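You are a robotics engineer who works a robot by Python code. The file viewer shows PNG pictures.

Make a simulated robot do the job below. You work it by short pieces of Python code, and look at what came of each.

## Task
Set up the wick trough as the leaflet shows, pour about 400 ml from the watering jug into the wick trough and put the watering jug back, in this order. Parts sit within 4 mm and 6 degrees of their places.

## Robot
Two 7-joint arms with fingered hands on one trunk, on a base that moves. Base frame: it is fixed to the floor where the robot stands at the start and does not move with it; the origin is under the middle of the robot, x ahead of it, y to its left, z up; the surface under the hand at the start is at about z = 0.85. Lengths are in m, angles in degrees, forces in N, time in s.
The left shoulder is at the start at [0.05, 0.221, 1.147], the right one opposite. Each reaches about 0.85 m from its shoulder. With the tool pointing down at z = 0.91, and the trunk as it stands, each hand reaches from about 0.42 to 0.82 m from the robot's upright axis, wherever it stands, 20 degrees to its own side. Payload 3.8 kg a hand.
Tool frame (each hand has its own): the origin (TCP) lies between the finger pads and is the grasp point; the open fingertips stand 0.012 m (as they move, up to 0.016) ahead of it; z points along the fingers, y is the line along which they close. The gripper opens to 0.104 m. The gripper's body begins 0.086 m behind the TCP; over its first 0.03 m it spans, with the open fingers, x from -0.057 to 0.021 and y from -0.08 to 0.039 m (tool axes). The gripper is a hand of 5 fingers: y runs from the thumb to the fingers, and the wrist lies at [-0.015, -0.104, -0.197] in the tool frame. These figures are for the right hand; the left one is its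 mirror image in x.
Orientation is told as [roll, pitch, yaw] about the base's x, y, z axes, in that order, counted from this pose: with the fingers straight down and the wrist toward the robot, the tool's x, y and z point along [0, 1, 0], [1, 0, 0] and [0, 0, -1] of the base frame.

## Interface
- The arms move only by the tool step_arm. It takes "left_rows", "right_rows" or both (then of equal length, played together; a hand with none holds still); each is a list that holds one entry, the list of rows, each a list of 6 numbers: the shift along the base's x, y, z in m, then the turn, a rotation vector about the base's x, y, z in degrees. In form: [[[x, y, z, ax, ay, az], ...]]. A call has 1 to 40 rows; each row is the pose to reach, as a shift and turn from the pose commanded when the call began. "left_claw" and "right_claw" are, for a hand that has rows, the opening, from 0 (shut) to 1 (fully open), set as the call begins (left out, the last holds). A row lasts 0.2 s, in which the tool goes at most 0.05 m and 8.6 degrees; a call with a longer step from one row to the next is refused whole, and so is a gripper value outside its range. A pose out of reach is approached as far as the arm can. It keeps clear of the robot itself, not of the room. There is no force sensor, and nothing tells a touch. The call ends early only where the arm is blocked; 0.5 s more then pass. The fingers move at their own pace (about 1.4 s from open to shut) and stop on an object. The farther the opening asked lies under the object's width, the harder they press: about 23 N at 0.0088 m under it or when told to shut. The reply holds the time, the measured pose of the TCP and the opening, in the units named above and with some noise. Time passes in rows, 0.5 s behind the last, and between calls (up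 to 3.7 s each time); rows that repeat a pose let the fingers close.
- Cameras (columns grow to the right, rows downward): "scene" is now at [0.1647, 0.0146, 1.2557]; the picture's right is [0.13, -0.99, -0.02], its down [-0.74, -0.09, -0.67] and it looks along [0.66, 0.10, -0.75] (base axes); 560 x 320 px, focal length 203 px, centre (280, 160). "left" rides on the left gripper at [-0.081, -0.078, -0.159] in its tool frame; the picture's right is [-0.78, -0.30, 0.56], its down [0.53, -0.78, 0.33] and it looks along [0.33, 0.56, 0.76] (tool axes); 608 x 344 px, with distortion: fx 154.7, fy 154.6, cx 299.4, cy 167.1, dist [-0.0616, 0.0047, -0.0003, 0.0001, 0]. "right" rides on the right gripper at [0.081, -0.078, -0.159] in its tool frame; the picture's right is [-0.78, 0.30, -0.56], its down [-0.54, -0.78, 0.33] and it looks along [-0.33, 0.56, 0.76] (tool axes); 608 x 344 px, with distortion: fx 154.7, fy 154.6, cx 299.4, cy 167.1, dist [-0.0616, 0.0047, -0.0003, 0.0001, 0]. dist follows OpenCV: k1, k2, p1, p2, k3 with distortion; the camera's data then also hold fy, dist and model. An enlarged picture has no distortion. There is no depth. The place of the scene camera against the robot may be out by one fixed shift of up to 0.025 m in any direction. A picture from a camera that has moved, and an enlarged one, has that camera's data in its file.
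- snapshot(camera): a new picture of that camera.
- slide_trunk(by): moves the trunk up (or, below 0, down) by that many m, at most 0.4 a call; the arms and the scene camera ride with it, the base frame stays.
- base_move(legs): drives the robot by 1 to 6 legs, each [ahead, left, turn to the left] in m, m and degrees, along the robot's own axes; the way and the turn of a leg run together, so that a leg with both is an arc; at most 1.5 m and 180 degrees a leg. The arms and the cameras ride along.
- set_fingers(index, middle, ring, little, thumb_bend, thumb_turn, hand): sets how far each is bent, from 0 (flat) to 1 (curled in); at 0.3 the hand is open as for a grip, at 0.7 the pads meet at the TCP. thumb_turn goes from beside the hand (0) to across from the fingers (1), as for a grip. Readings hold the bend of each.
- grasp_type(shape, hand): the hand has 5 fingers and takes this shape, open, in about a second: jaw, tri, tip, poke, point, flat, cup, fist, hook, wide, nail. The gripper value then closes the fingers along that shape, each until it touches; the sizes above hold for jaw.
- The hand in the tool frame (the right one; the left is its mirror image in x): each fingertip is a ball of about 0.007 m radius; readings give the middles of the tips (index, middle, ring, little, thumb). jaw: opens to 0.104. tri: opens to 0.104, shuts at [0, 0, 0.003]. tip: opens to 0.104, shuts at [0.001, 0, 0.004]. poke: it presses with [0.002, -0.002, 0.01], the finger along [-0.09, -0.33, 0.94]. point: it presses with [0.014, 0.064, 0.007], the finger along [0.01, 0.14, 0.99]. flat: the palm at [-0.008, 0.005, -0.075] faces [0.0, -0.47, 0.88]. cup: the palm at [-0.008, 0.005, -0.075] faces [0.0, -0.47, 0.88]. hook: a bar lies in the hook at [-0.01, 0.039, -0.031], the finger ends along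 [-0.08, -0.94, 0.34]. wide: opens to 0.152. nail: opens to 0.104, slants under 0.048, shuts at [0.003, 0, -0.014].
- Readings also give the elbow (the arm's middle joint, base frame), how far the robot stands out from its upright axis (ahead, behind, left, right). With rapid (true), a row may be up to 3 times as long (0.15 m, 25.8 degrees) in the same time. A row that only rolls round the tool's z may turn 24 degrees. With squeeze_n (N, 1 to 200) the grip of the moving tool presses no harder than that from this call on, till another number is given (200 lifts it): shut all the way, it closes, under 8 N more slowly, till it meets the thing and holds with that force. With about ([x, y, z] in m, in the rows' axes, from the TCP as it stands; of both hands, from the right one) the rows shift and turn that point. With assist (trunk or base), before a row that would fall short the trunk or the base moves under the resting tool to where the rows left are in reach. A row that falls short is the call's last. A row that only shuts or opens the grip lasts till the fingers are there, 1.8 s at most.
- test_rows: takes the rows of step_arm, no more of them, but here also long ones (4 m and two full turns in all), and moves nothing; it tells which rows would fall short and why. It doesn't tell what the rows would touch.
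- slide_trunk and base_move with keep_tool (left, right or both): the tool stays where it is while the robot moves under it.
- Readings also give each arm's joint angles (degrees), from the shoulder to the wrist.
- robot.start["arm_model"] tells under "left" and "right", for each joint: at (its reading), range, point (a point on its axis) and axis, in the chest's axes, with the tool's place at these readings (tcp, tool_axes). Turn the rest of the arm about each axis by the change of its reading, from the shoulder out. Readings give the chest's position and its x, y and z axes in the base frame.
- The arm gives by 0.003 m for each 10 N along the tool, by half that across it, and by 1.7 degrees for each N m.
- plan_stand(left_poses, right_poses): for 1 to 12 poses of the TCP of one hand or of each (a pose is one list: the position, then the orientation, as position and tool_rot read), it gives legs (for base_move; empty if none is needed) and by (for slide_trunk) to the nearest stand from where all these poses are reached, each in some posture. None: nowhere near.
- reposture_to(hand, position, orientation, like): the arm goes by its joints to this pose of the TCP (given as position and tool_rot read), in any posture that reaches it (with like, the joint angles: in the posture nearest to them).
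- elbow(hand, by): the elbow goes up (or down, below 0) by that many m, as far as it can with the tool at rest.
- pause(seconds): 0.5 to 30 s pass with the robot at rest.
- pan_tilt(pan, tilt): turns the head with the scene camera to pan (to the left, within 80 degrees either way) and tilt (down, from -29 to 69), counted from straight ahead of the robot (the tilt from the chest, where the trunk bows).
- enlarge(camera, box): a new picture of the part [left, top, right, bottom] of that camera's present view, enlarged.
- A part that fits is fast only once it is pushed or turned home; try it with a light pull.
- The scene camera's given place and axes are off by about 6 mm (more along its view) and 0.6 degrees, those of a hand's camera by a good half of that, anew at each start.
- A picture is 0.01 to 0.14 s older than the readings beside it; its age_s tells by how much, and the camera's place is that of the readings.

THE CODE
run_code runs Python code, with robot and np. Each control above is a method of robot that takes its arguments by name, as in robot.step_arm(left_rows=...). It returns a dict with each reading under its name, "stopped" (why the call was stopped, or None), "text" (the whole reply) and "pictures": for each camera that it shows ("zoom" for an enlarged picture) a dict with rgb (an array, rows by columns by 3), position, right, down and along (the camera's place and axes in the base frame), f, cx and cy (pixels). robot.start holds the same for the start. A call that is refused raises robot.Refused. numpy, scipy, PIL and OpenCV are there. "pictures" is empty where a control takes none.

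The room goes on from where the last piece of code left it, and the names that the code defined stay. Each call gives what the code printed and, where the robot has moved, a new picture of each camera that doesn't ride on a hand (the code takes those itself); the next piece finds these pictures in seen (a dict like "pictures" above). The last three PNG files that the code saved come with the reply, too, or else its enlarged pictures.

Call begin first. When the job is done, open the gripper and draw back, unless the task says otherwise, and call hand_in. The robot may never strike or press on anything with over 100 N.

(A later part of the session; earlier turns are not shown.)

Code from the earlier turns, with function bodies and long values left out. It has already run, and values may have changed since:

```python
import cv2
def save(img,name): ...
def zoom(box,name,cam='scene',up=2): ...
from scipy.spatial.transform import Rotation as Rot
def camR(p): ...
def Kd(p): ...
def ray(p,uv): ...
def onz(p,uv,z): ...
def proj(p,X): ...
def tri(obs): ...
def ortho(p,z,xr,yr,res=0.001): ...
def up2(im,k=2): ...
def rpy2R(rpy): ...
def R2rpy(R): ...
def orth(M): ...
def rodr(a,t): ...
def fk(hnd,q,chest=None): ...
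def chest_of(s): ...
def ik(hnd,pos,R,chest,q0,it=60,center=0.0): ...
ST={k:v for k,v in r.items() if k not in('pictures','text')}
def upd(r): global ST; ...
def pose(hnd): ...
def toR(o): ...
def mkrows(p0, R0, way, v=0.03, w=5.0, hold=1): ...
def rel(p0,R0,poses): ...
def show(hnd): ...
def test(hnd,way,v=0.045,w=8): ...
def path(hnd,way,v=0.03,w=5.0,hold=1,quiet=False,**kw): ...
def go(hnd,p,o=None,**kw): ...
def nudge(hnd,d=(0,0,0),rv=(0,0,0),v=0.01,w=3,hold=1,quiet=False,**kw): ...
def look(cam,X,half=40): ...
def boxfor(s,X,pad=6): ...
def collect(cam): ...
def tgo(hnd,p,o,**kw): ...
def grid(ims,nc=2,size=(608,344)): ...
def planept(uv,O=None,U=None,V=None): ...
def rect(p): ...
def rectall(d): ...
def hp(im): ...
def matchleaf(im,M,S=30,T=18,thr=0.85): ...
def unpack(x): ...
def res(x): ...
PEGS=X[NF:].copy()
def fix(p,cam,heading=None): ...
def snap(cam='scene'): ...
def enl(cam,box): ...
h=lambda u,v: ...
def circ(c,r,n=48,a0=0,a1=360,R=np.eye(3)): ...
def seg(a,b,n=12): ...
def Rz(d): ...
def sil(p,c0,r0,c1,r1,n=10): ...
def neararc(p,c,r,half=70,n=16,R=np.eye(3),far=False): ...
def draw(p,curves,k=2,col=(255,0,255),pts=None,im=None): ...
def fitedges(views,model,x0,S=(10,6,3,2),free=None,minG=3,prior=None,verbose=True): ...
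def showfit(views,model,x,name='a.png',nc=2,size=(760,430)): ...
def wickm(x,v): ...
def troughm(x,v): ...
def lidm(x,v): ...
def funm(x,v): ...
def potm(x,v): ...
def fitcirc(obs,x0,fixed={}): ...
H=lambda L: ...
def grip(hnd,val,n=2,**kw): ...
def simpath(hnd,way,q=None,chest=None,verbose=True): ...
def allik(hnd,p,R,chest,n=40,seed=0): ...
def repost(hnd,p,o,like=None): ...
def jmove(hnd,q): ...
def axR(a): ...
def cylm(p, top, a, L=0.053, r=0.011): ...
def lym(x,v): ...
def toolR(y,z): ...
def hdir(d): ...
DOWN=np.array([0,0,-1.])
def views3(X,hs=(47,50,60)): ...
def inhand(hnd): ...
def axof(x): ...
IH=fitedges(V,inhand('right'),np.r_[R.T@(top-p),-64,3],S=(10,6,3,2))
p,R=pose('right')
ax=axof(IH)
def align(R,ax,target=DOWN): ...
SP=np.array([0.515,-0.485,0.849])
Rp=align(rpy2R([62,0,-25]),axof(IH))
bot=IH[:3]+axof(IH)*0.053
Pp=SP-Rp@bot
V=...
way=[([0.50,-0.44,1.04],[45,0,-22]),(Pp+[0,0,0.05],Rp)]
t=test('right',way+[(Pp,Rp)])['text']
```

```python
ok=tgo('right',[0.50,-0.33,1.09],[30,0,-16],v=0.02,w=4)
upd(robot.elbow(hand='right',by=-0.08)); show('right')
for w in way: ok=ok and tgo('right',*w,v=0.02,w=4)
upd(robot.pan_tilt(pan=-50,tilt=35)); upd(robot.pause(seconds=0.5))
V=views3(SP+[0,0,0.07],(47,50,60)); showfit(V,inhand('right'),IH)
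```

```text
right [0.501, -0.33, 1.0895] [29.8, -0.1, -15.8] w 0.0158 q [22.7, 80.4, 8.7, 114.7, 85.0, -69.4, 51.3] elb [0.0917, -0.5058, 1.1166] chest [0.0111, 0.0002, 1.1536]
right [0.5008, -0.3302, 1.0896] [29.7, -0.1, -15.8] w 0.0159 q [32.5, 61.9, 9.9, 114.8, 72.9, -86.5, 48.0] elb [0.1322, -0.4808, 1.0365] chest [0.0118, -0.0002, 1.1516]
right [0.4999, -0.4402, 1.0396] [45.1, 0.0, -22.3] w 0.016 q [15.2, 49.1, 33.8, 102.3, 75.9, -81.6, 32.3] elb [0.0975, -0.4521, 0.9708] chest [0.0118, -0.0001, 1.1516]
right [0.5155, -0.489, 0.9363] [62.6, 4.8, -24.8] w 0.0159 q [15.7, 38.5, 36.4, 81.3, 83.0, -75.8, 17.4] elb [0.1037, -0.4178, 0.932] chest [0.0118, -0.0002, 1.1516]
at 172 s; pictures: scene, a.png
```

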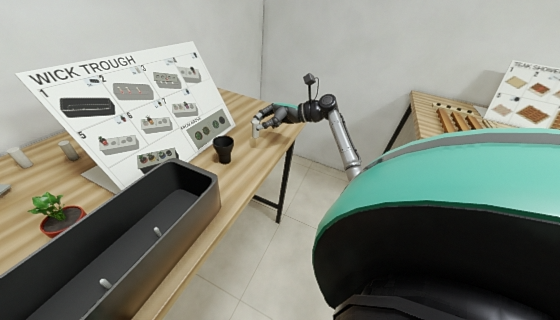

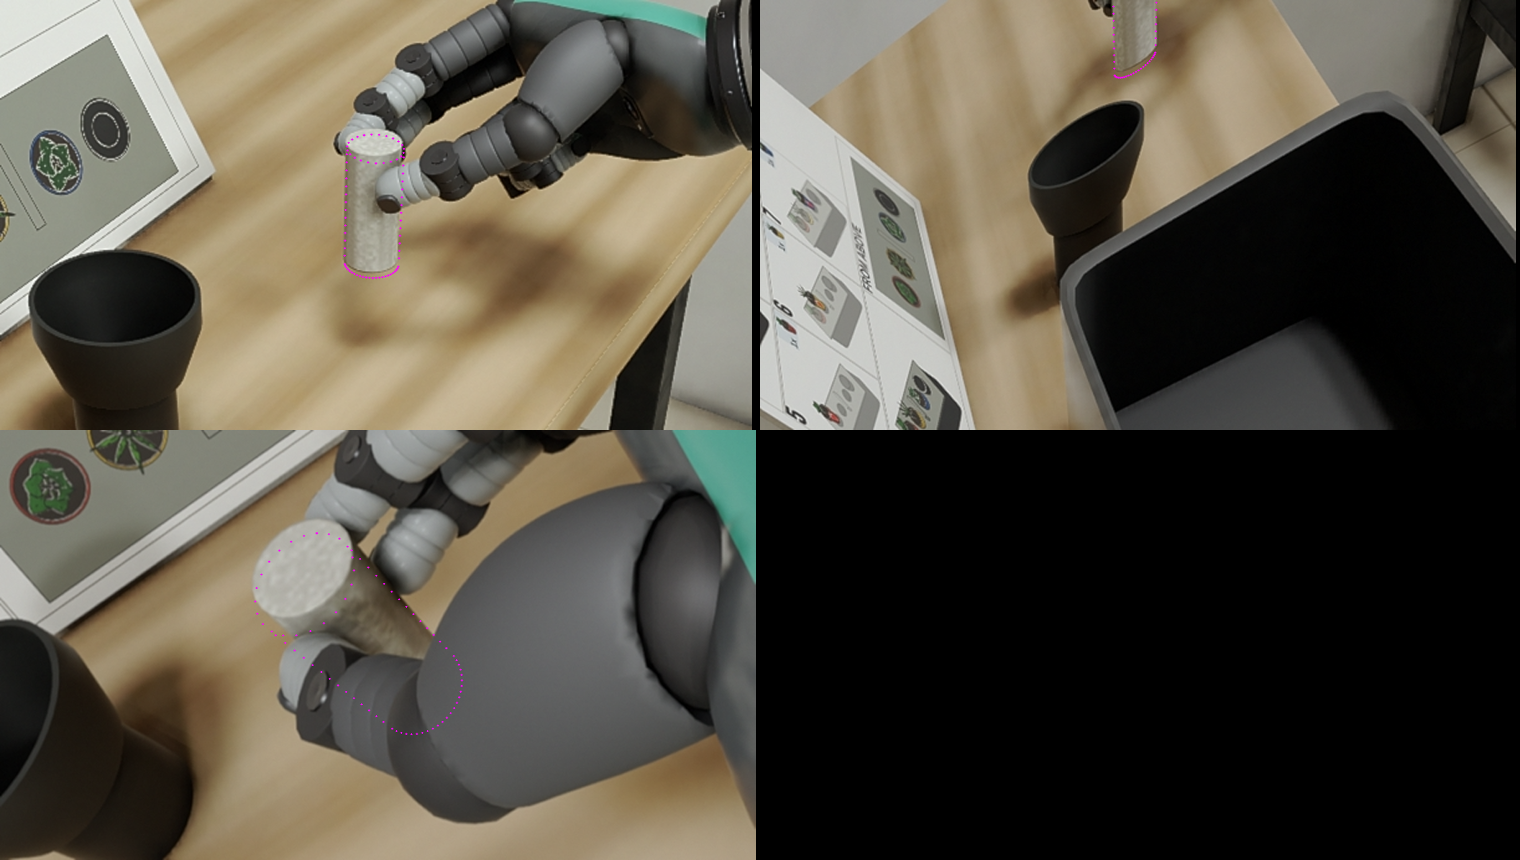

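```python
print(ST['right_fingertips'])
IH=fitedges(V,inhand('right'),IH+[0.002,0.002,0,0,0],S=(8,5,3,2)); showfit(V,inhand('right'),IH)
p,R=pose('right'); print('axis',R@axof(IH))
Rp=align(R,axof(IH)); bot=IH[:3]+axof(IH)*0.053; Pp=SP-Rp@bot; print(Pp,R2rpy(Rp))
go('right',Pp+[0,0,0.008],Rp,v=0.008)
V=views3(SP+[0,0,0.035],(47,50,60))
IH=fitedges(V,inhand('right'),IH,S=(6,4,3,2)); showfit(V,inhand('right'),IH,'b.png')
p,R=pose('right'); print('axis',R@axof(IH),'bottom',p+R@(IH[:3]+axof(IH)*0.053))
```

```text
[[0.0088, 0.0137, 0.0047], [-0.0083, 0.0132, 0.0029], [-0.0251, -0.0046, -0.0647], [-0.0375, -0.0057, -0.0704], [0.0009, -0.0181, 0.003]]
fit [  0.0157  -0.0026  -0.0039 -61.5102   1.8562] n 149 med|e| 0.71
axis [-0.0386  0.0388 -0.9985]
[ 0.5152 -0.4895  0.8863] [ 61.5102   1.8562 -24.8633]
right [0.5166, -0.4917, 0.8972] [61.2, 1.8, -24.8] w 0.0147 q [14.5, 35.3, 36.4, 78.6, 82.8, -72.6, 9.1] elb [0.0987, -0.4037, 0.9211] chest [0.0118, -0.0001, 1.1516]
fit [  0.0147  -0.0039  -0.0011 -60.3342   2.8621] n 157 med|e| 0.59
axis [ 0.0232  0.0059 -0.9997] bottom [ 0.5172 -0.4843  0.8578]
at 174 s; pictures: scene, a.png, b.png
```

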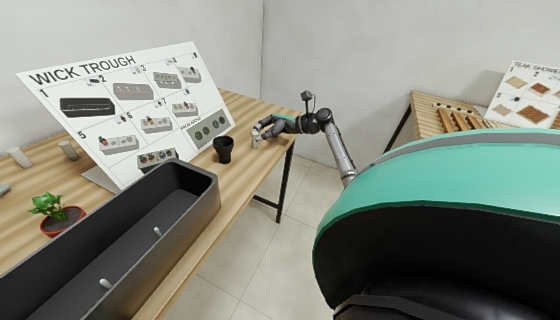

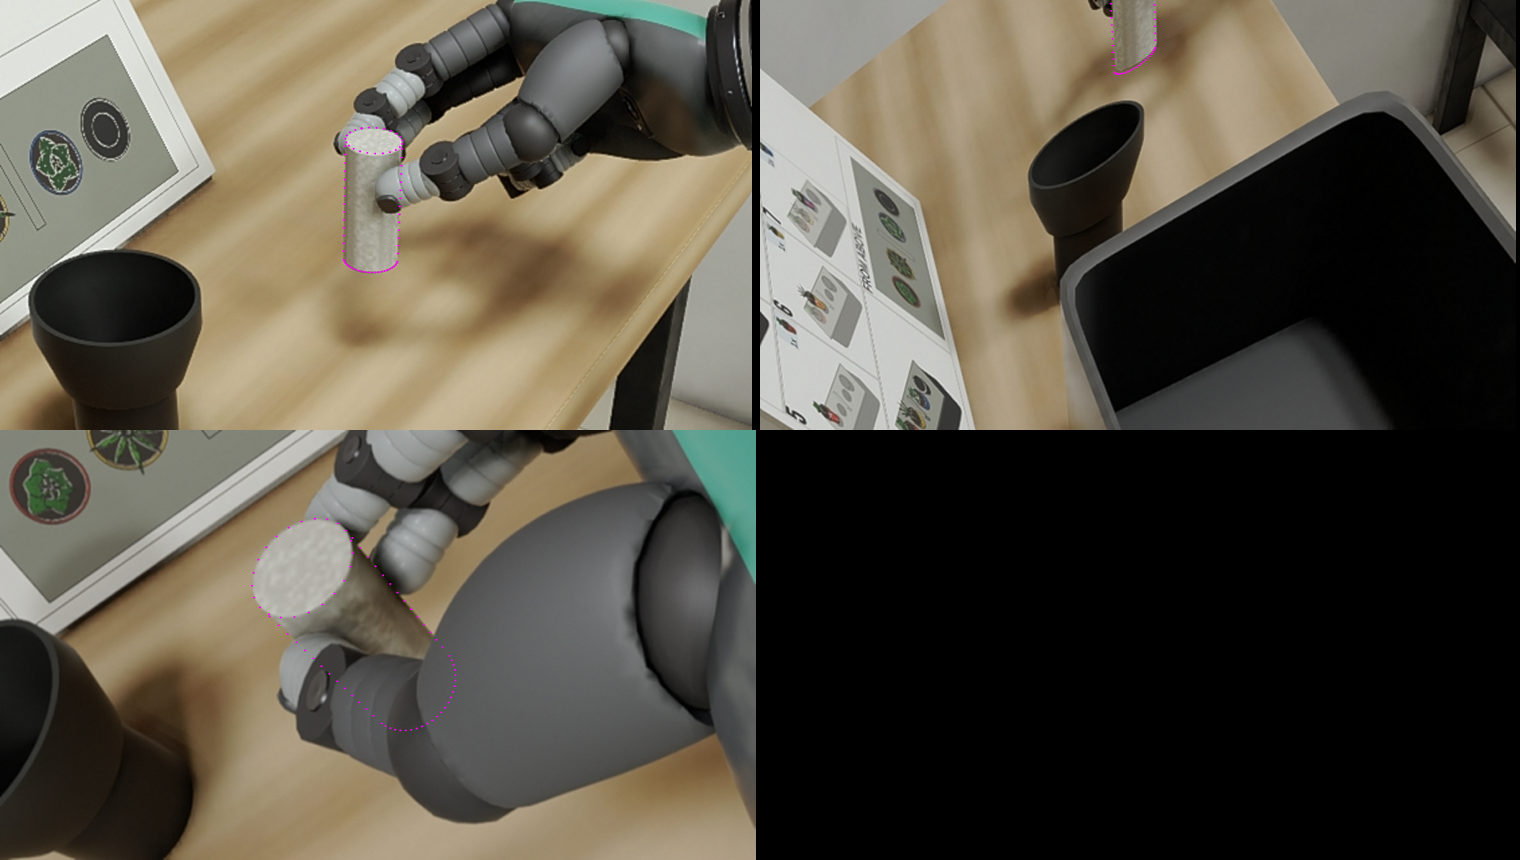

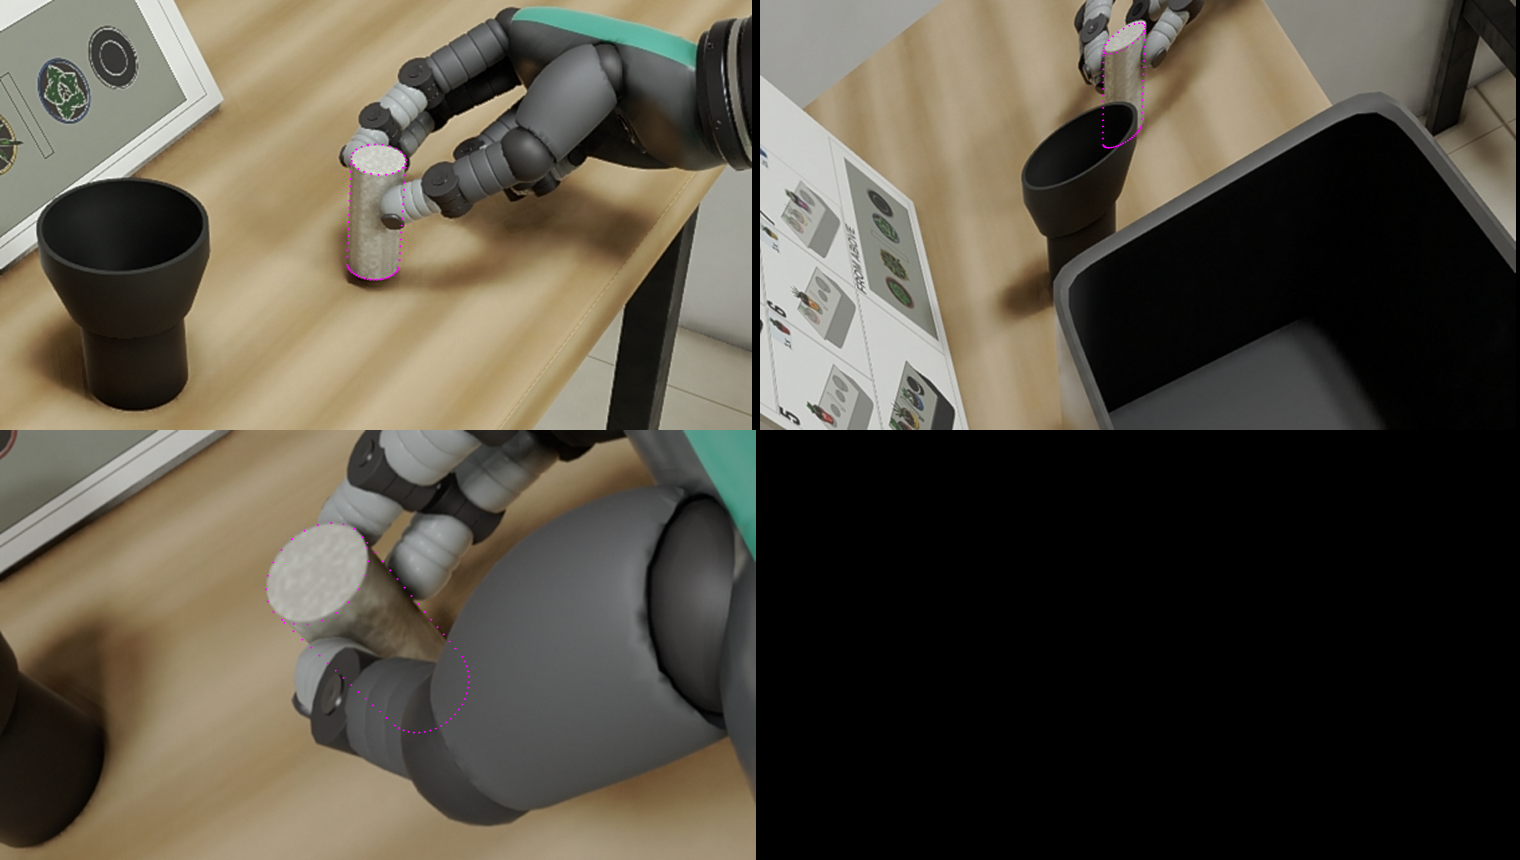

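```python
nudge('right',[0,0,-0.0085],v=0.002,hold=2)
V=views3(SP+[0,0,0.035],(47,50,60))
IH=fitedges(V,inhand('right'),IH,S=(6,4,3,2)); showfit(V,inhand('right'),IH,'b.png')
p,R=pose('right'); print('axis',R@axof(IH),'bottom',p+R@(IH[:3]+axof(IH)*0.053))
```

```text
right [0.5169, -0.4902, 0.8895] [61.2, 1.7, -24.9] w 0.0153 q [14.4, 34.9, 36.4, 77.9, 82.9, -72.2, 8.0] elb [0.0997, -0.4026, 0.922] chest [0.0115, 0.0002, 1.1517]
fit [  0.0152  -0.0041  -0.0033 -60.6771   2.2249] n 167 med|e| 0.62
axis [ 0.0122  0.0044 -0.9999] bottom [ 0.5161 -0.4844  0.8516]
at 176 s; pictures: scene, b.png
```

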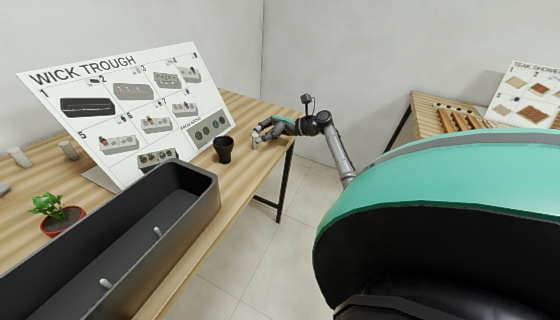

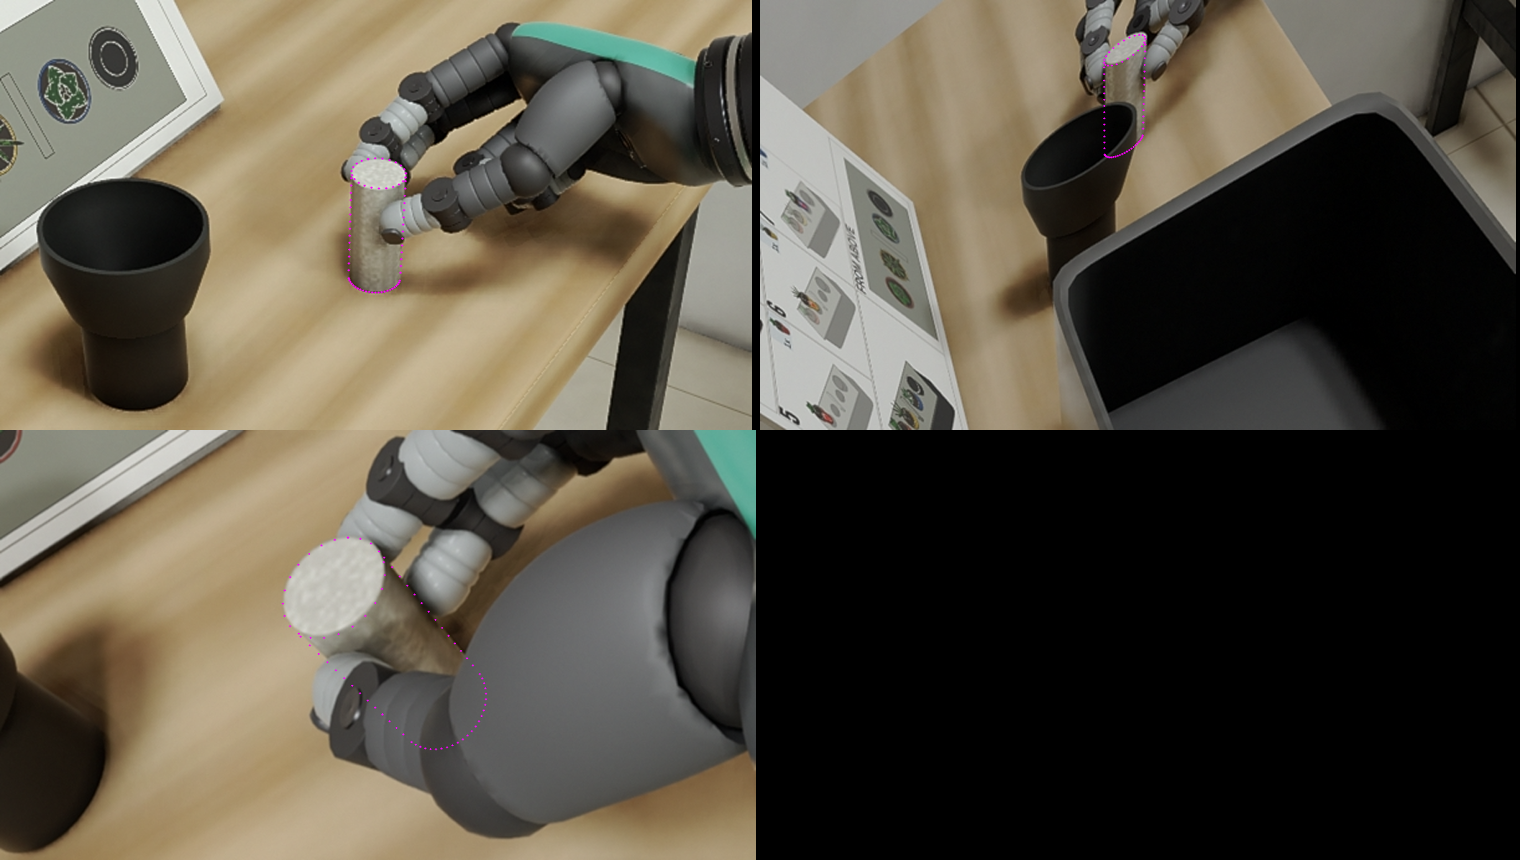

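```python
nudge('right',[0,0,-0.0015],v=0.001,hold=2)
grip('right',0.24,3); grip('right',0.45,3)
z1=look('scene',SP+[0,0,0.035],47)
p,R=pose('right')
go('right',p-R[:,2]*0.05+[0,0,0.01],R,v=0.008)
upd(robot.pause(seconds=0.5))
V=views3(SP+[0,0,0.035],(47,50,60))
W=fitedges([V[0],V[2]],wickm,[0.516,-0.4844,0.903,0.011,0.85],S=(8,5,3,2)); save(grid([z1['rgb']]+[draw(v,wickm(W,v)) for v in V],2,(760,430)),'a.png')
```

```text
right [0.5169, -0.4903, 0.8892] [61.3, 1.7, -24.9] w 0.0154 q [14.4, 34.9, 36.4, 77.8, 82.9, -72.2, 7.9] elb [0.0997, -0.4026, 0.922] chest [0.0114, 0.0003, 1.1517]
right w 0.0233 bend [0.6, 0.6, 0.96, 0.97, 0.61, 1.0] tips [[0.0091, 0.0194, 0.004], [-0.0087, 0.0201, 0.0046], [-0.0247, -0.0069, -0.0557], [-0.0364, -0.0087, -0.0627], [0.0007, -0.0208, 0.0025]]
right w 0.0425 bend [0.52, 0.52, 0.95, 0.96, 0.53, 1.0] tips [[0.0097, 0.03, 0.0037], [-0.0075, 0.0299, 0.0032], [-0.0247, -0.0069, -0.0557], [-0.0371, -0.0083, -0.0612], [-0.0005, -0.0307, 0.0034]]
right [0.499, -0.53, 0.9206] [61.3, 1.8, -24.9] w 0.0425 q [15.8, 40.3, 39.6, 73.6, 85.5, -77.1, 7.5] elb [0.0993, -0.4247, 0.9414] chest [0.0118, -0.0001, 1.1516]
fit [ 0.5169 -0.485   0.9036  0.0109  0.8503] n 96 med|e| 0.26
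at 187 s; pictures: scene, a.png
```

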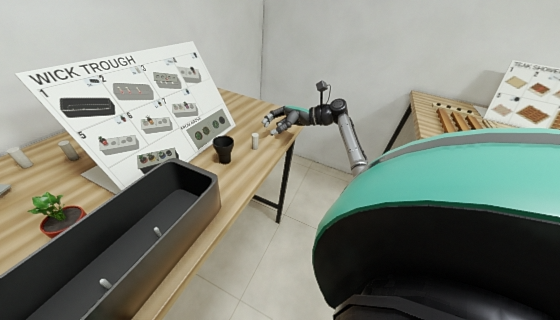

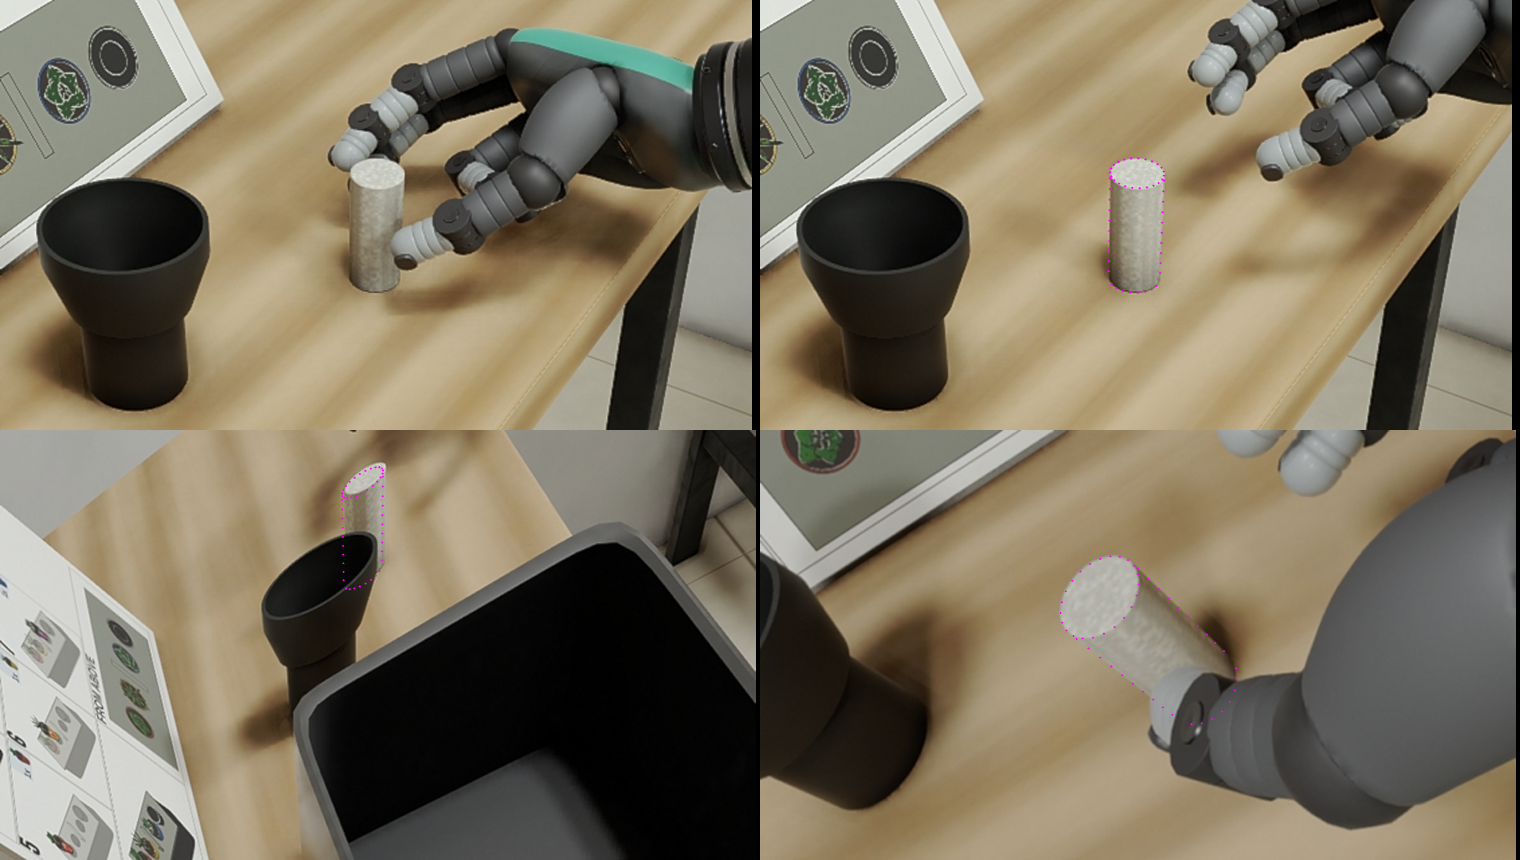

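```python
ok=tgo('right',[0.50,-0.52,1.02],[45,0,-22],v=0.015,w=4)
upd(robot.elbow(hand='right',by=0.08)); show('right')
way=[([W[0],W[1],1.0],[0,0,-10]),([W[0],W[1],0.89],[0,0,-10])]
t=test('right',way)['text']; print(t); simpath('right',way)
if t.startswith('every'):
    go('right',*way[0],v=0.015,w=4)
    go('right',[W[0],W[1],0.935],[0,0,-10],v=0.008,w=4); upd(robot.pause(seconds=0.5))
    V=views3(SP+[0,0,0.05],(47,50,60))
    W=fitedges([V[0],V[2]],wickm,W,S=(6,4,3,2)); save(grid([draw(v,wickm(W,v)) for v in V],2,(760,430)),'a.png')
```

```text
right [0.5001, -0.5199, 1.0214] [45.0, 0.1, -22.1] w 0.0425 q [19.1, 53.0, 34.3, 84.8, 80.0, -82.3, 18.4] elb [0.1059, -0.4646, 0.9929] chest [0.0118, -0.0001, 1.1516]
right [0.5002, -0.5198, 1.0215] [45.2, 0.1, -21.9] w 0.0425 q [-10.6, 72.3, 37.6, 84.7, 106.1, -61.4, 17.0] elb [0.0491, -0.5057, 1.0725] chest [0.0101, -0.0004, 1.1525]
every row is in reach
right fingertips at the last pose, as now bent (base frame): [[0.547, -0.483, 0.885], [0.544, -0.499, 0.885], [0.505, -0.51, 0.945], [0.502, -0.521, 0.951], [0.485, -0.481, 0.886]]
[ 0.517 -0.485  1.   ] [  0.   0. -10.] err 0.0001 q [-18.  93.  33.  99.  80. -61.  24.] elb [ 0.09 -0.51  1.16] wr [ 0.41 -0.48  1.2 ]
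[ 0.517 -0.485  0.89 ] [  0.   0. -10.] err 0.0002 q [-28.  94.  24.  99.  74. -44.  30.] elb [ 0.09 -0.51  1.16] wr [ 0.41 -0.48  1.09]
right [0.517, -0.4861, 0.9979] [0.1, -0.1, -10.0] w 0.0425 q [-16.5, 92.3, 30.9, 99.0, 79.5, -61.3, 23.0] elb [0.0861, -0.5114, 1.16] chest [0.0103, -0.0003, 1.1525]
right [0.5151, -0.486, 0.9358] [0.2, -0.1, -10.0] w 0.0425 q [-20.4, 91.0, 25.7, 99.9, 75.4, -52.8, 25.8] elb [0.084, -0.513, 1.1505] chest [0.0101, -0.0005, 1.1525]
fit [ 0.5175 -0.4833  0.9035  0.0109  0.8511] n 81 med|e| 0.39
at 196 s; pictures: scene, a.png
```

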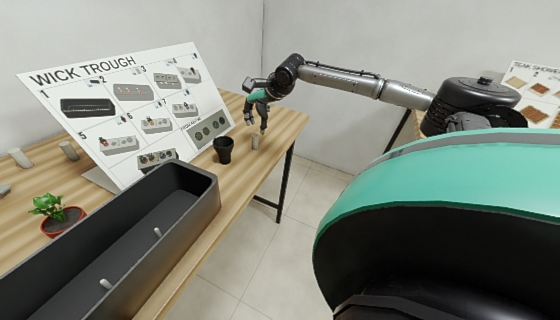

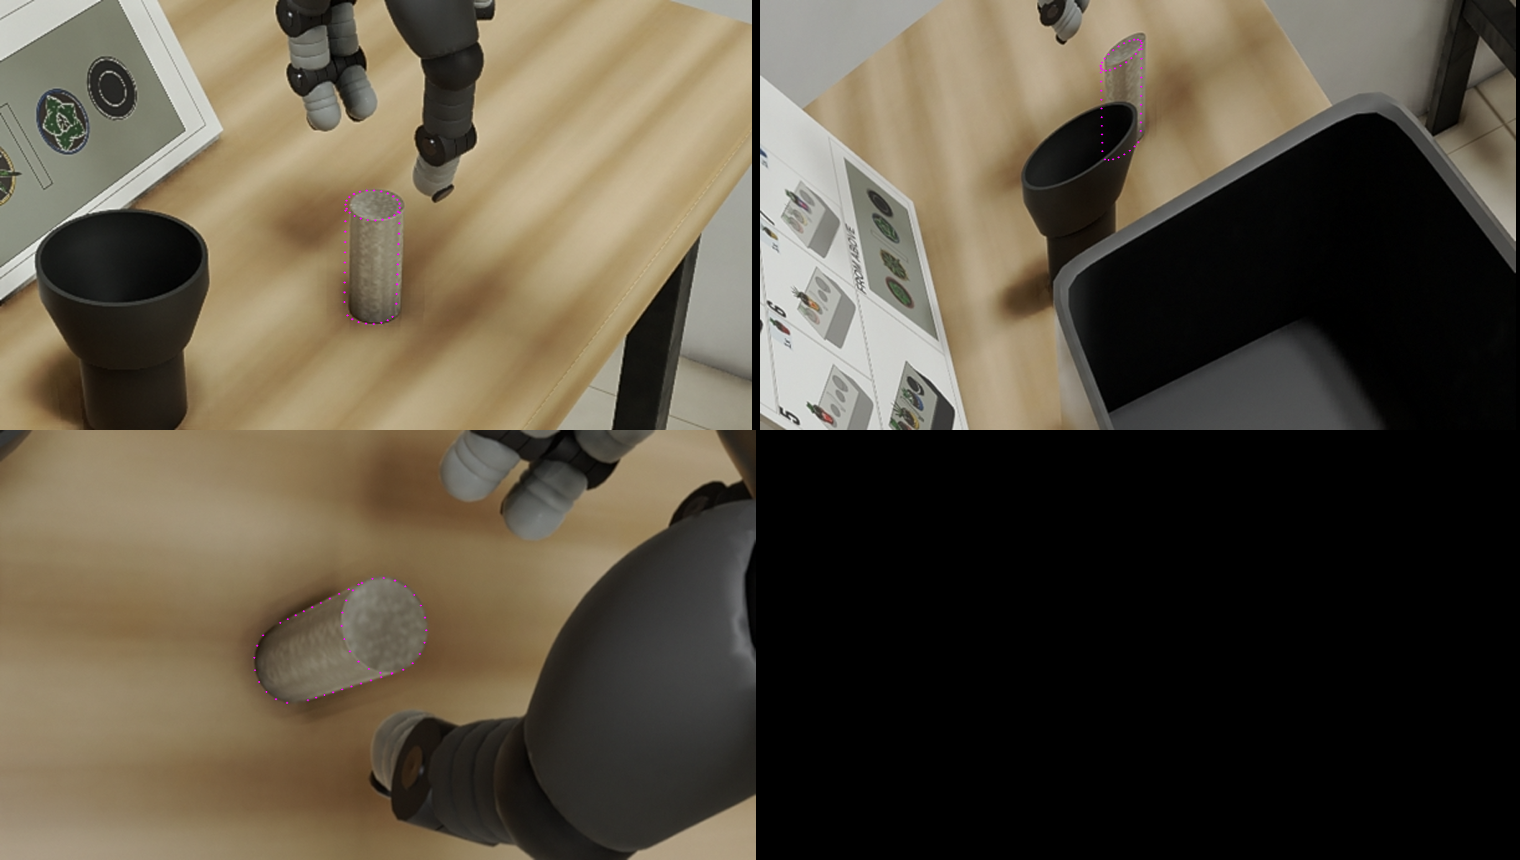

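```python
def settle(hnd,p,R,tol=0.0008,n=3,v=0.005):
    R=toR(R)
    for i in range(n):
        pc,Rc=pose(hnd); d=np.array(p)-pc; rv=np.degrees(Rot.from_matrix(R@Rc.T).as_rotvec())
        if np.linalg.norm(d)<tol and np.linalg.norm(rv)<0.6: break
        nudge(hnd,d,rv,v=v,hold=1,quiet=True)
    show(hnd)
Rg=rpy2R([0,0,-10])
go('right',[W[0],W[1]-0.0005,0.8945],Rg,v=0.005); settle('right',[W[0],W[1]-0.0005,0.8945],Rg)
V0=views3(SP+[0,0,0.04],(47,50,60))
grip('right',0.0,8,squeeze_n=7)
grip('right',0.0,3,squeeze_n=15)
V1=views3(SP+[0,0,0.04],(47,50,60))
nudge('right',[0,0,0.04],v=0.006); upd(robot.pause(seconds=0.5))
V=views3(SP+[0,0,0.07],(47,50,60))
IH=fitedges([V[0],V[2]],inhand('right'),[0,0,-0.009,0,0],S=(8,5,3,2))
save(grid([V0[0]['rgb'],V0[2]['rgb'],V1[0]['rgb'],V1[2]['rgb']]+[draw(v,inhand('right')(IH,v)) for v in (V[0],V[2])],2,(700,400)),'a.png')
```

```text
right [0.5186, -0.4841, 0.895] [-0.2, 0.4, -10.0] w 0.0425 q [-24.6, 94.1, 22.1, 99.2, 74.1, -45.4, 29.4] elb [0.0919, -0.5127, 1.1579] chest [0.0126, -0.0008, 1.1488]
right [0.5177, -0.4838, 0.8938] [-0.2, 0.2, -10.3] w 0.0425 q [-24.5, 94.0, 21.9, 99.3, 73.7, -45.4, 30.0] elb [0.0902, -0.5125, 1.1561] chest [0.0125, -0.0006, 1.1488]
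right w 0.0108 bend [0.64, 0.64, 1.0, 1.0, 0.66, 1.0] tips [[0.0103, 0.0147, 0.0046], [-0.0091, 0.0145, 0.004], [-0.0241, -0.0046, -0.0652], [-0.0376, -0.0045, -0.0704], [-0.0011, -0.0144, 0.0041]]
right w 0.0116 bend [0.64, 0.64, 1.0, 1.0, 0.66, 1.0] tips [[0.009, 0.0147, 0.0039], [-0.0091, 0.0145, 0.004], [-0.0241, -0.0046, -0.0652], [-0.0376, -0.0045, -0.0704], [-0.0007, -0.0142, 0.0028]]
right [0.5182, -0.4846, 0.9333] [0.0, 0.2, -10.2] w 0.0102 q [-19.4, 91.8, 24.6, 100.1, 75.2, -52.8, 26.8] elb [0.0879, -0.511, 1.1508] chest [0.0125, -0.0008, 1.1488]
fit [ 0.0003  0.0005 -0.0105 -2.7735 -1.8785] n 126 med|e| 0.49
at 207 s; pictures: scene, a.png
```

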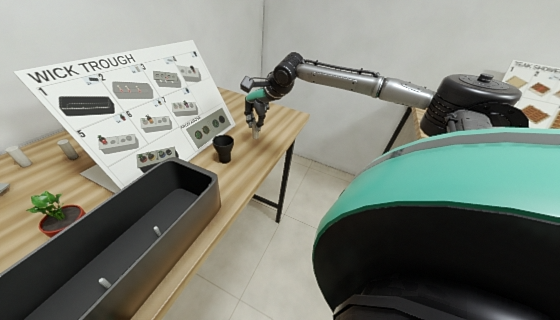

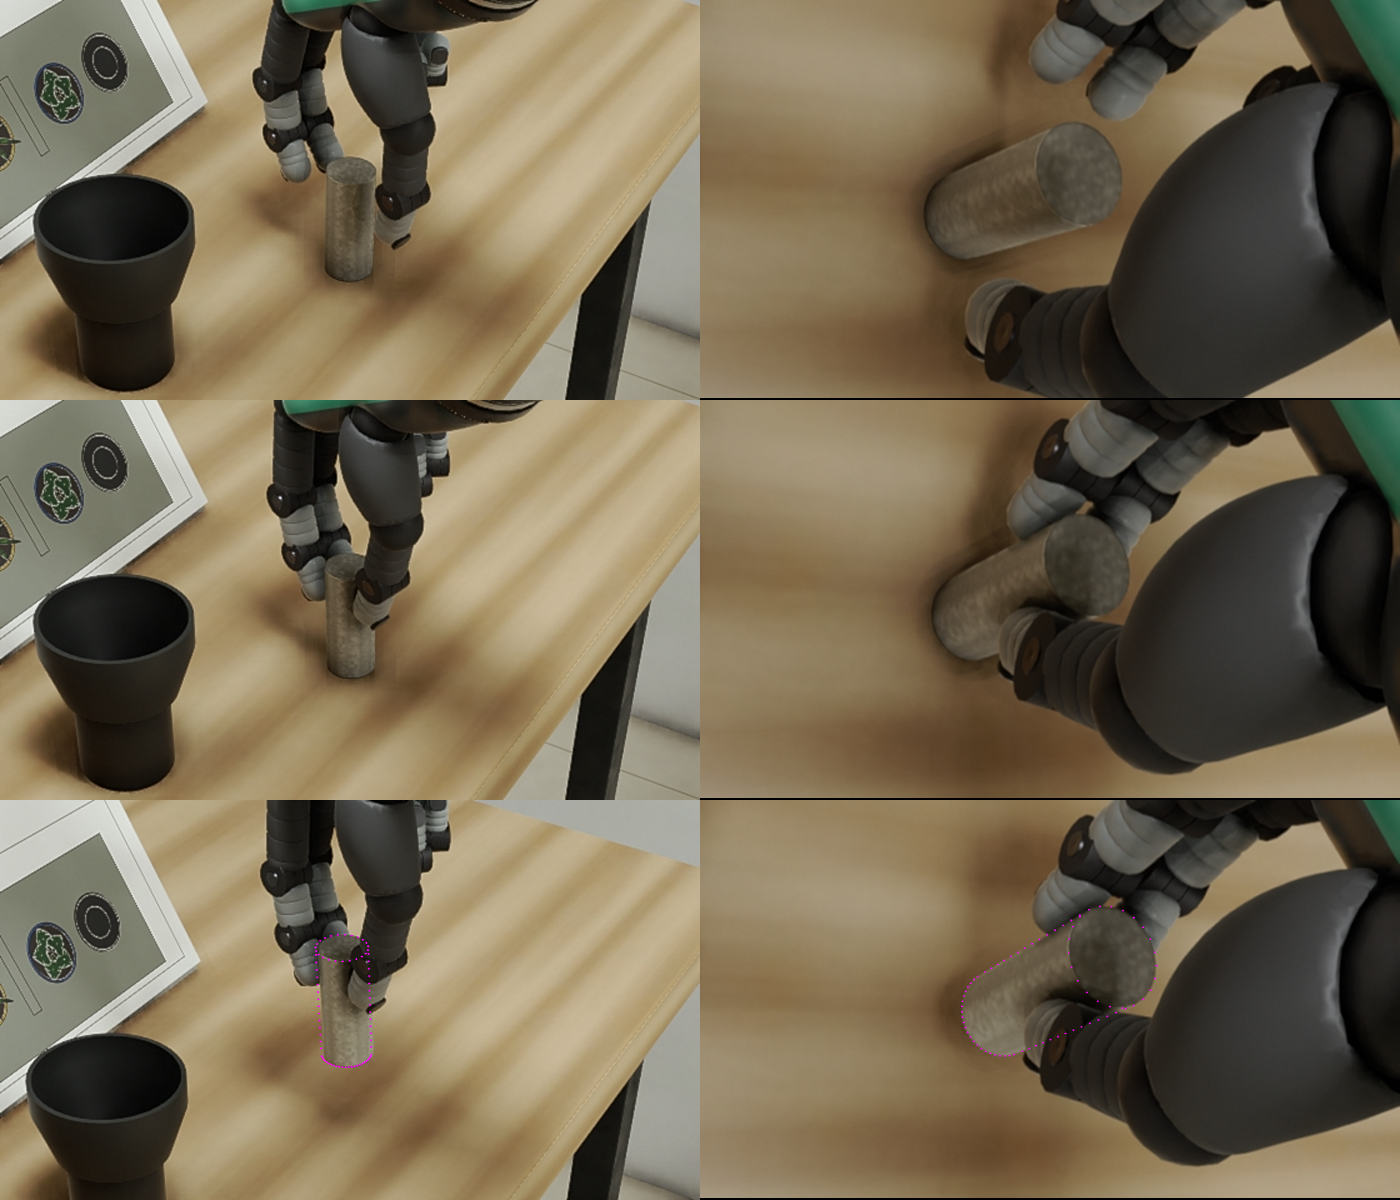

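```python
go('right',[0.50,-0.42,1.06],[0,0,-5],v=0.02)
upd(robot.elbow(hand='right',by=-0.08)); show('right')
upd(robot.pan_tilt(pan=10,tilt=50))
Rp=align(rpy2R([0,0,22]),axof(IH)); bot=IH[:3]+axof(IH)*0.053; Pp=PEGS[0]-Rp@bot; print(Pp,R2rpy(Rp))
way=[([0.45,-0.2,1.06],[0,0,10]),(Pp+[0,0,0.11],Rp)]
t=test('right',way+[(Pp-[0,0,0.028],Rp)])['text']; print(t); simpath('right',way+[(Pp-[0,0,0.028],Rp)])
if t.startswith('every'):
    for w in way: go('right',*w,v=0.02)
```

```text
right [0.4997, -0.4198, 1.063] [-0.2, 0.0, -5.0] w 0.0109 q [-8.0, 94.9, 32.5, 107.7, 83.2, -70.4, 26.7] elb [0.0863, -0.5121, 1.1759] chest [0.0124, -0.0008, 1.1488]
right [0.4979, -0.4196, 1.0598] [-0.1, 0.0, -5.0] w 0.0109 q [-27.6, 93.2, 54.7, 107.8, 82.0, -73.2, 26.3] elb [0.09, -0.5111, 1.157] chest [0.0132, -0.0006, 1.1411]
[0.3755 0.0475 0.9227] [ 2.7735 -1.8785 21.9545]
right hand would fall short: row 12, 13, 14, 15, 16 (row 12: joint 2 at its end (1 is at the shoulder); short by 0.013 m and 1.0 degrees; another posture of the arm reaches the last pose; with assist the robot looks for a place from which the rows are in reach)
right fingertips at the last pose, as now bent (base frame): [[0.385, 0.062, 0.892], [0.393, 0.046, 0.892], [0.38, 0.018, 0.959], [0.385, 0.007, 0.963], [0.363, 0.042, 0.892]]
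[ 0.45 -0.2   1.06] [ 0.  0. 10.] err 0.0002 q [-29. 110.  58. 129.  86. -68.  50.] elb [ 0.14 -0.49  1.23] wr [ 0.35 -0.23  1.26]
[0.376 0.048 1.033] [ 3. -2. 22.] err 0.0339 q [-44. 145.  76. 131.  79. -64.  86.] elb [ 0.26 -0.36  1.29] wr [ 0.29 -0.04  1.23]
[0.376 0.048 0.895] [ 3. -2. 22.] err 0.0689 q [-64. 145.  66. 136.  48. -60.  94.] elb [ 0.3  -0.37  1.2 ] wr [ 0.29 -0.06  1.09]
at 213 s; pictures: scene
```

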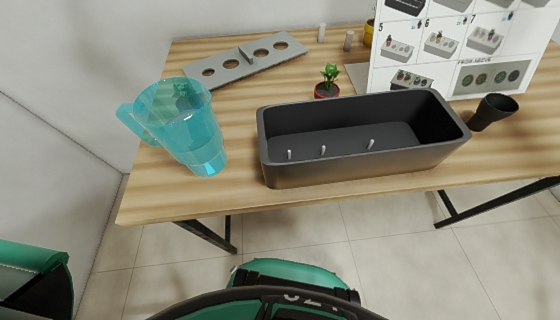

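```python
go('right',[0.47,-0.38,1.16],[0,0,0],v=0.02)
tp=np.array([0.46,-0.17,1.16])
q,e=ik('right',tp,rpy2R([0,0,10]),chest_of(ST),[110,50,-60,112,80,-100,45]); print(q,e)
q0=np.array(ST['right_joint angles']); lo=9
for f in np.linspace(0,1,7):
    p,R,P,A=fk('right',q0+(q-q0)*f,chest_of(ST)); print(p.round(2),P[3].round(2),P[5].round(2)); lo=min(lo,p[2])
if lo>1.05:
    repost('right',tp,[0,0,10],q)
    way=[(Pp+[0,0,0.11],Rp)]
    t=test('right',way+[(Pp-[0,0,0.028],Rp)])['text']; print(t)
    if t.startswith('every'): go('right',*way[0],v=0.02)
```

```text
right [0.472, -0.3812, 1.1597] [0.0, 0.0, 0.1] w 0.0109 q [-18.6, 99.7, 60.0, 106.0, 92.8, -84.3, 24.4] elb [0.1006, -0.5052, 1.1944] chest [0.0136, 0.0001, 1.1428]
[106.7331  55.8742 -58.5576 116.4347  82.3976 -98.1921  47.5675] 1.1584882117916818e-05
[ 0.47 -0.38  1.16] [ 0.1 -0.5  1.2] [ 0.37 -0.4   1.36]
[ 0.45 -0.41  1.14] [ 0.08 -0.51  1.17] [ 0.35 -0.43  1.34]
[ 0.45 -0.4   1.12] [ 0.08 -0.51  1.13] [ 0.34 -0.44  1.32]
[ 0.46 -0.36  1.11] [ 0.11 -0.51  1.1 ] [ 0.36 -0.42  1.31]
[ 0.47 -0.29  1.12] [ 0.16 -0.49  1.1 ] [ 0.37 -0.36  1.31]
[ 0.47 -0.22  1.14] [ 0.2  -0.47  1.13] [ 0.38 -0.29  1.33]
[ 0.46 -0.17  1.16] [ 0.23 -0.45  1.18] [ 0.36 -0.2   1.36]
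REFUSED it found no way there; nothing moved
right hand would fall short: row 12, 13, 14, 15, 16 (row 12: joint 1, 2 at its end (1 is at the shoulder); short by 0.014 m and 0.0 degrees; another posture of the arm reaches the last pose; with assist the robot looks for a place from which the rows are in reach)
right fingertips at the last pose, as now bent (base frame): [[0.383, 0.063, 0.892], [0.391, 0.047, 0.892], [0.378, 0.02, 0.959], [0.383, 0.008, 0.963], [0.361, 0.043, 0.892]]
at 215 s; pictures: scene
```

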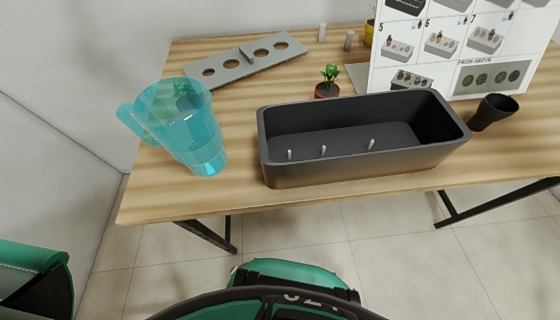

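```python
tgo('right',[0.43,-0.50,1.12],[15,0,-5],v=0.02)
upd(robot.elbow(hand='right',by=-0.13)); show('right')
way=[([0.45,-0.2,1.07],[0,0,10]),(Pp+[0,0,0.11],Rp)]
t=test('right',way+[(Pp-[0,0,0.028],Rp)])['text']; print(t); simpath('right',way+[(Pp-[0,0,0.028],Rp)])
if t.startswith('every'):
    for w in way: go('right',*w,v=0.02)
```

```text
right [0.4295, -0.4972, 1.1194] [15.0, 0.1, -5.2] w 0.011 q [-14.1, 80.4, 60.2, 96.4, 94.0, -89.2, 11.3] elb [0.0569, -0.5148, 1.11] chest [0.0136, 0.0001, 1.1428]
right [0.4299, -0.4969, 1.1193] [14.9, 0.1, -5.2] w 0.0108 q [39.5, 60.5, 28.7, 96.5, 70.4, -111.3, 8.2] elb [0.1417, -0.4834, 1.0371] chest [0.014, 0.0005, 1.1437]
every row is in reach
right fingertips at the last pose, as now bent (base frame): [[0.383, 0.059, 0.893], [0.391, 0.042, 0.893], [0.378, 0.016, 0.959], [0.383, 0.005, 0.964], [0.362, 0.04, 0.893]]
[ 0.45 -0.2   1.07] [ 0.  0. 10.] err 0.0001 q [  59.   46.  -18.  129.   59. -111.   37.] elb [ 0.23 -0.42  1.02] wr [ 0.35 -0.23  1.27]
[0.376 0.048 1.033] [ 3. -2. 22.] err 0.0001 q [  73.   16.  -53.  130.   45. -112.   62.] elb [ 0.32 -0.28  1.03] wr [ 0.28 -0.02  1.23]
[0.376 0.048 0.895] [ 3. -2. 22.] err 0.0002 q [ 59.  26. -69. 131.  27. -95.  63.] elb [ 0.27 -0.32  0.97] wr [ 0.28 -0.02  1.09]
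right [0.4488, -0.2014, 1.07] [0.0, 0.0, 10.0] w 0.0105 q [66.1, 56.3, -27.4, 128.7, 67.2, -102.2, 41.8] elb [0.213, -0.4561, 1.0675] chest [0.015, -0.0004, 1.1423]
right [0.3746, 0.0473, 1.0332] [2.9, -2.0, 22.2] w 0.0104 q [87.8, 24.2, -63.8, 129.9, 57.1, -101.0, 71.6] elb [0.3261, -0.3173, 1.097] chest [0.015, -0.0003, 1.1422]
at 227 s; pictures: scene
```

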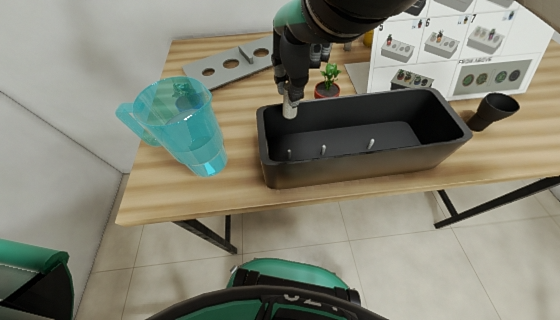

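```python
tgo('left',[0.575,0.20,1.02],[0,0,-60],v=0.015)
go('right',Pp+[0,0,0.055],Rp,v=0.01); 
go('right',Pp+[0,0,0.022],Rp,v=0.006); upd(robot.pause(seconds=0.5))
def pegm(x,v):
    r=x[3]; return sil(v,[x[0],x[1],x[4]+0.002],r,[x[0],x[1],x[2]-0.004],r,10)+[neararc(v,[x[0],x[1],x[4]],r,60,6),neararc(v,[x[0],x[1],x[2]-0.002],r*0.9,60,6,far=True)]
V=views3(PEGS[0]+[0,0,0.02],(47,45,50))
PG=np.r_[PEGS[0],0.0037,0.855]
save(grid([draw(v,inhand('right')(IH,v)+pegm(PG,v)) for v in V],2,(760,430)),'a.png')
```

```text
left [0.5747, 0.2001, 1.0199] [0.1, 0.1, -60.1] w 0.1039 q [82.0, 49.0, -52.1, 86.1, 93.6, -80.8, -27.3] elb [0.2588, 0.4258, 1.0914] chest [0.0144, 0.0004, 1.142]
right [0.377, 0.0483, 0.9785] [2.9, -2.0, 22.2] w 0.0105 q [82.5, 27.0, -70.8, 131.8, 48.8, -95.6, 72.6] elb [0.3152, -0.329, 1.0712] chest [0.0147, -0.0001, 1.142]
right [0.3752, 0.0463, 0.9431] [2.6, -1.9, 21.6] w 0.0105 q [79.2, 28.2, -74.9, 132.4, 43.3, -93.4, 73.5] elb [0.3127, -0.333, 1.0544] chest [0.0146, -0.0001, 1.142]
at 236 s; pictures: scene, a.png
```

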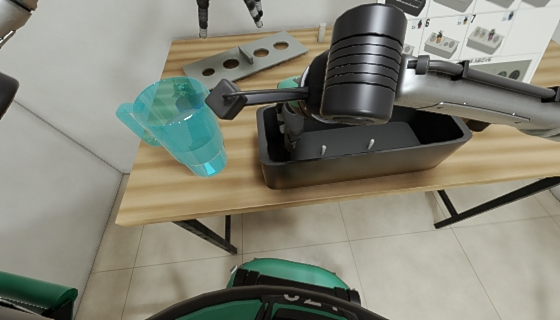

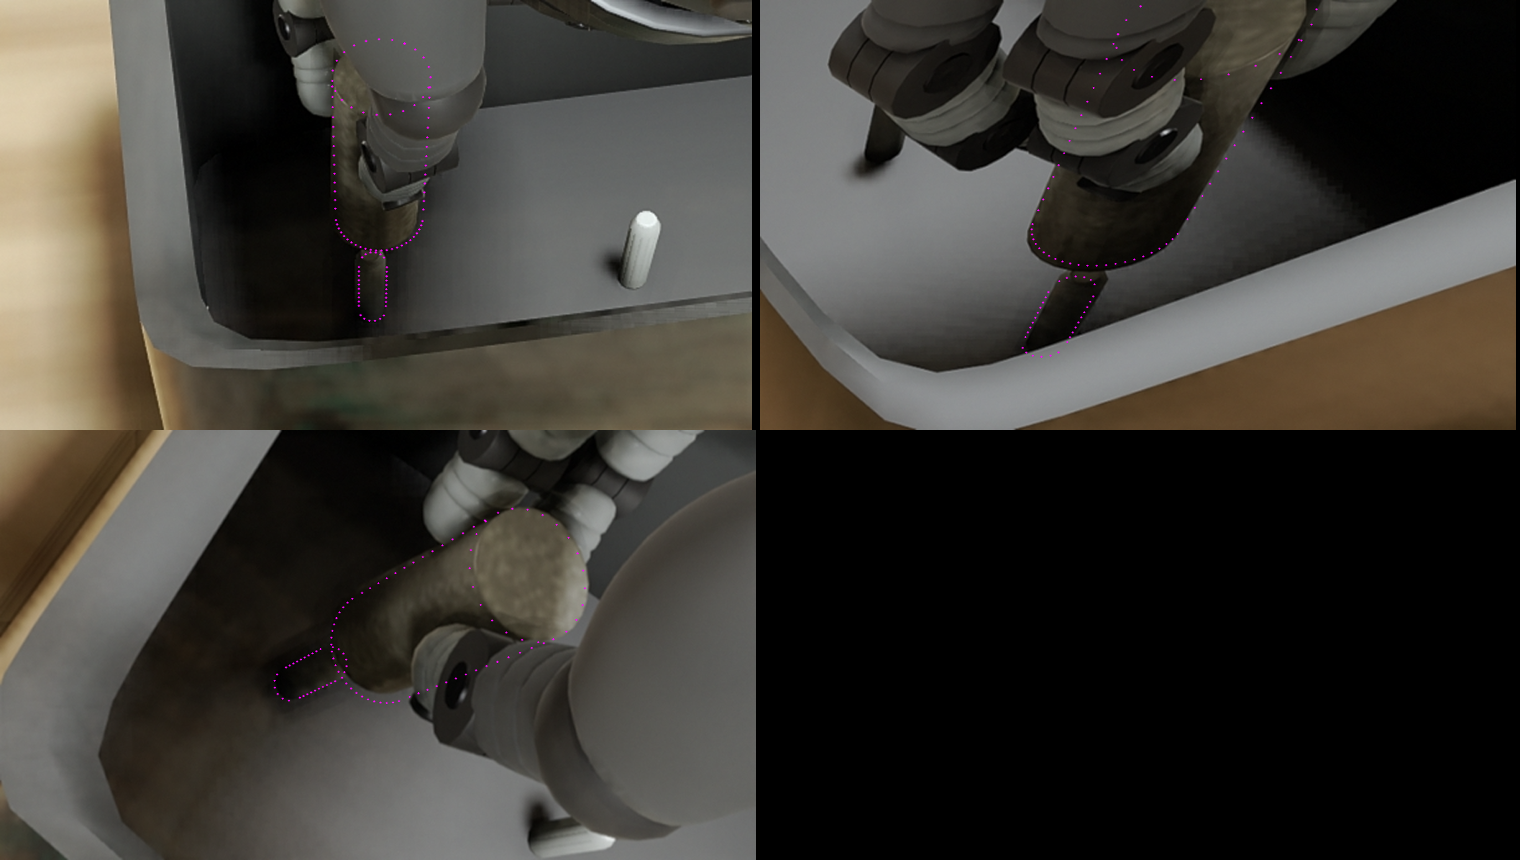

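```python
def bright(v,g=0.5,gain=1.0):
    q=dict(v); q['rgb']=np.clip(255*gain*(v['rgb']/255.)**g,0,255).astype(np.uint8); return q
def sidev(v,C,w=0.022,z0=-0.03,z1=0.065,res=0.00015):
    # picture resampled on the upright plane through C that faces the camera
    d=np.array(C)-v['position']; d[2]=0; d/=np.linalg.norm(d); e=np.array([d[1],-d[0],0])
    us=np.arange(-w,w,res); zs=np.arange(z1,z0,-res); U,Z=np.meshgrid(us,zs)
    P=np.array(C)+U.ravel()[:,None]*e+Z.ravel()[:,None]*np.array([0,0,1.])
    uv=proj(v,P).reshape(U.shape+(2,)).astype(np.float32)-0.5
    im=cv2.remap(np.ascontiguousarray(v['rgb']),uv[...,0],uv[...,1],cv2.INTER_CUBIC).astype(np.float32)
    hi=np.percentile(im[:,len(us)//5:-len(us)//5],85); im=np.clip(255*(np.clip(im,0,None)/max(hi*1.3,20))**0.7,0,255).astype(np.uint8)
    for k in range(-20,21,2):
        x=int(round((k/1000+w)/res))
        if 0<=x<im.shape[1]:
            for y0 in (0,im.shape[0]-14): im[y0:y0+(14 if k%10==0 else 7),x]=(255,255,0)
    for k in(-11,0,11): im[::8,int(round((k/1000+w)/res))]=(255,0,255)
    for k in(-4,4): im[int((z1)/res)::8,int(round((k/1000+w)/res))]=(0,255,255)
    im[int(z1/res),::8]=(255,0,255)
    return im,e
def sides(V,C,name='a.png',**kw):
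    o=[sidev(v,C,**kw) for v in V]; save(up2(np.hstack([np.pad(a,((0,0),(0,6),(0,0))) for a,e in o]),1.5),name); print('right dirs',[e[:2] for a,e in o]); return [e for a,e in o]
E=sides(V,PEGS[0])
```

```text
right dirs [array([ 0.132 , -0.9912]), array([-0.8893,  0.4573]), array([-0.2998, -0.954 ])]
at 236 s; pictures: a.png
```

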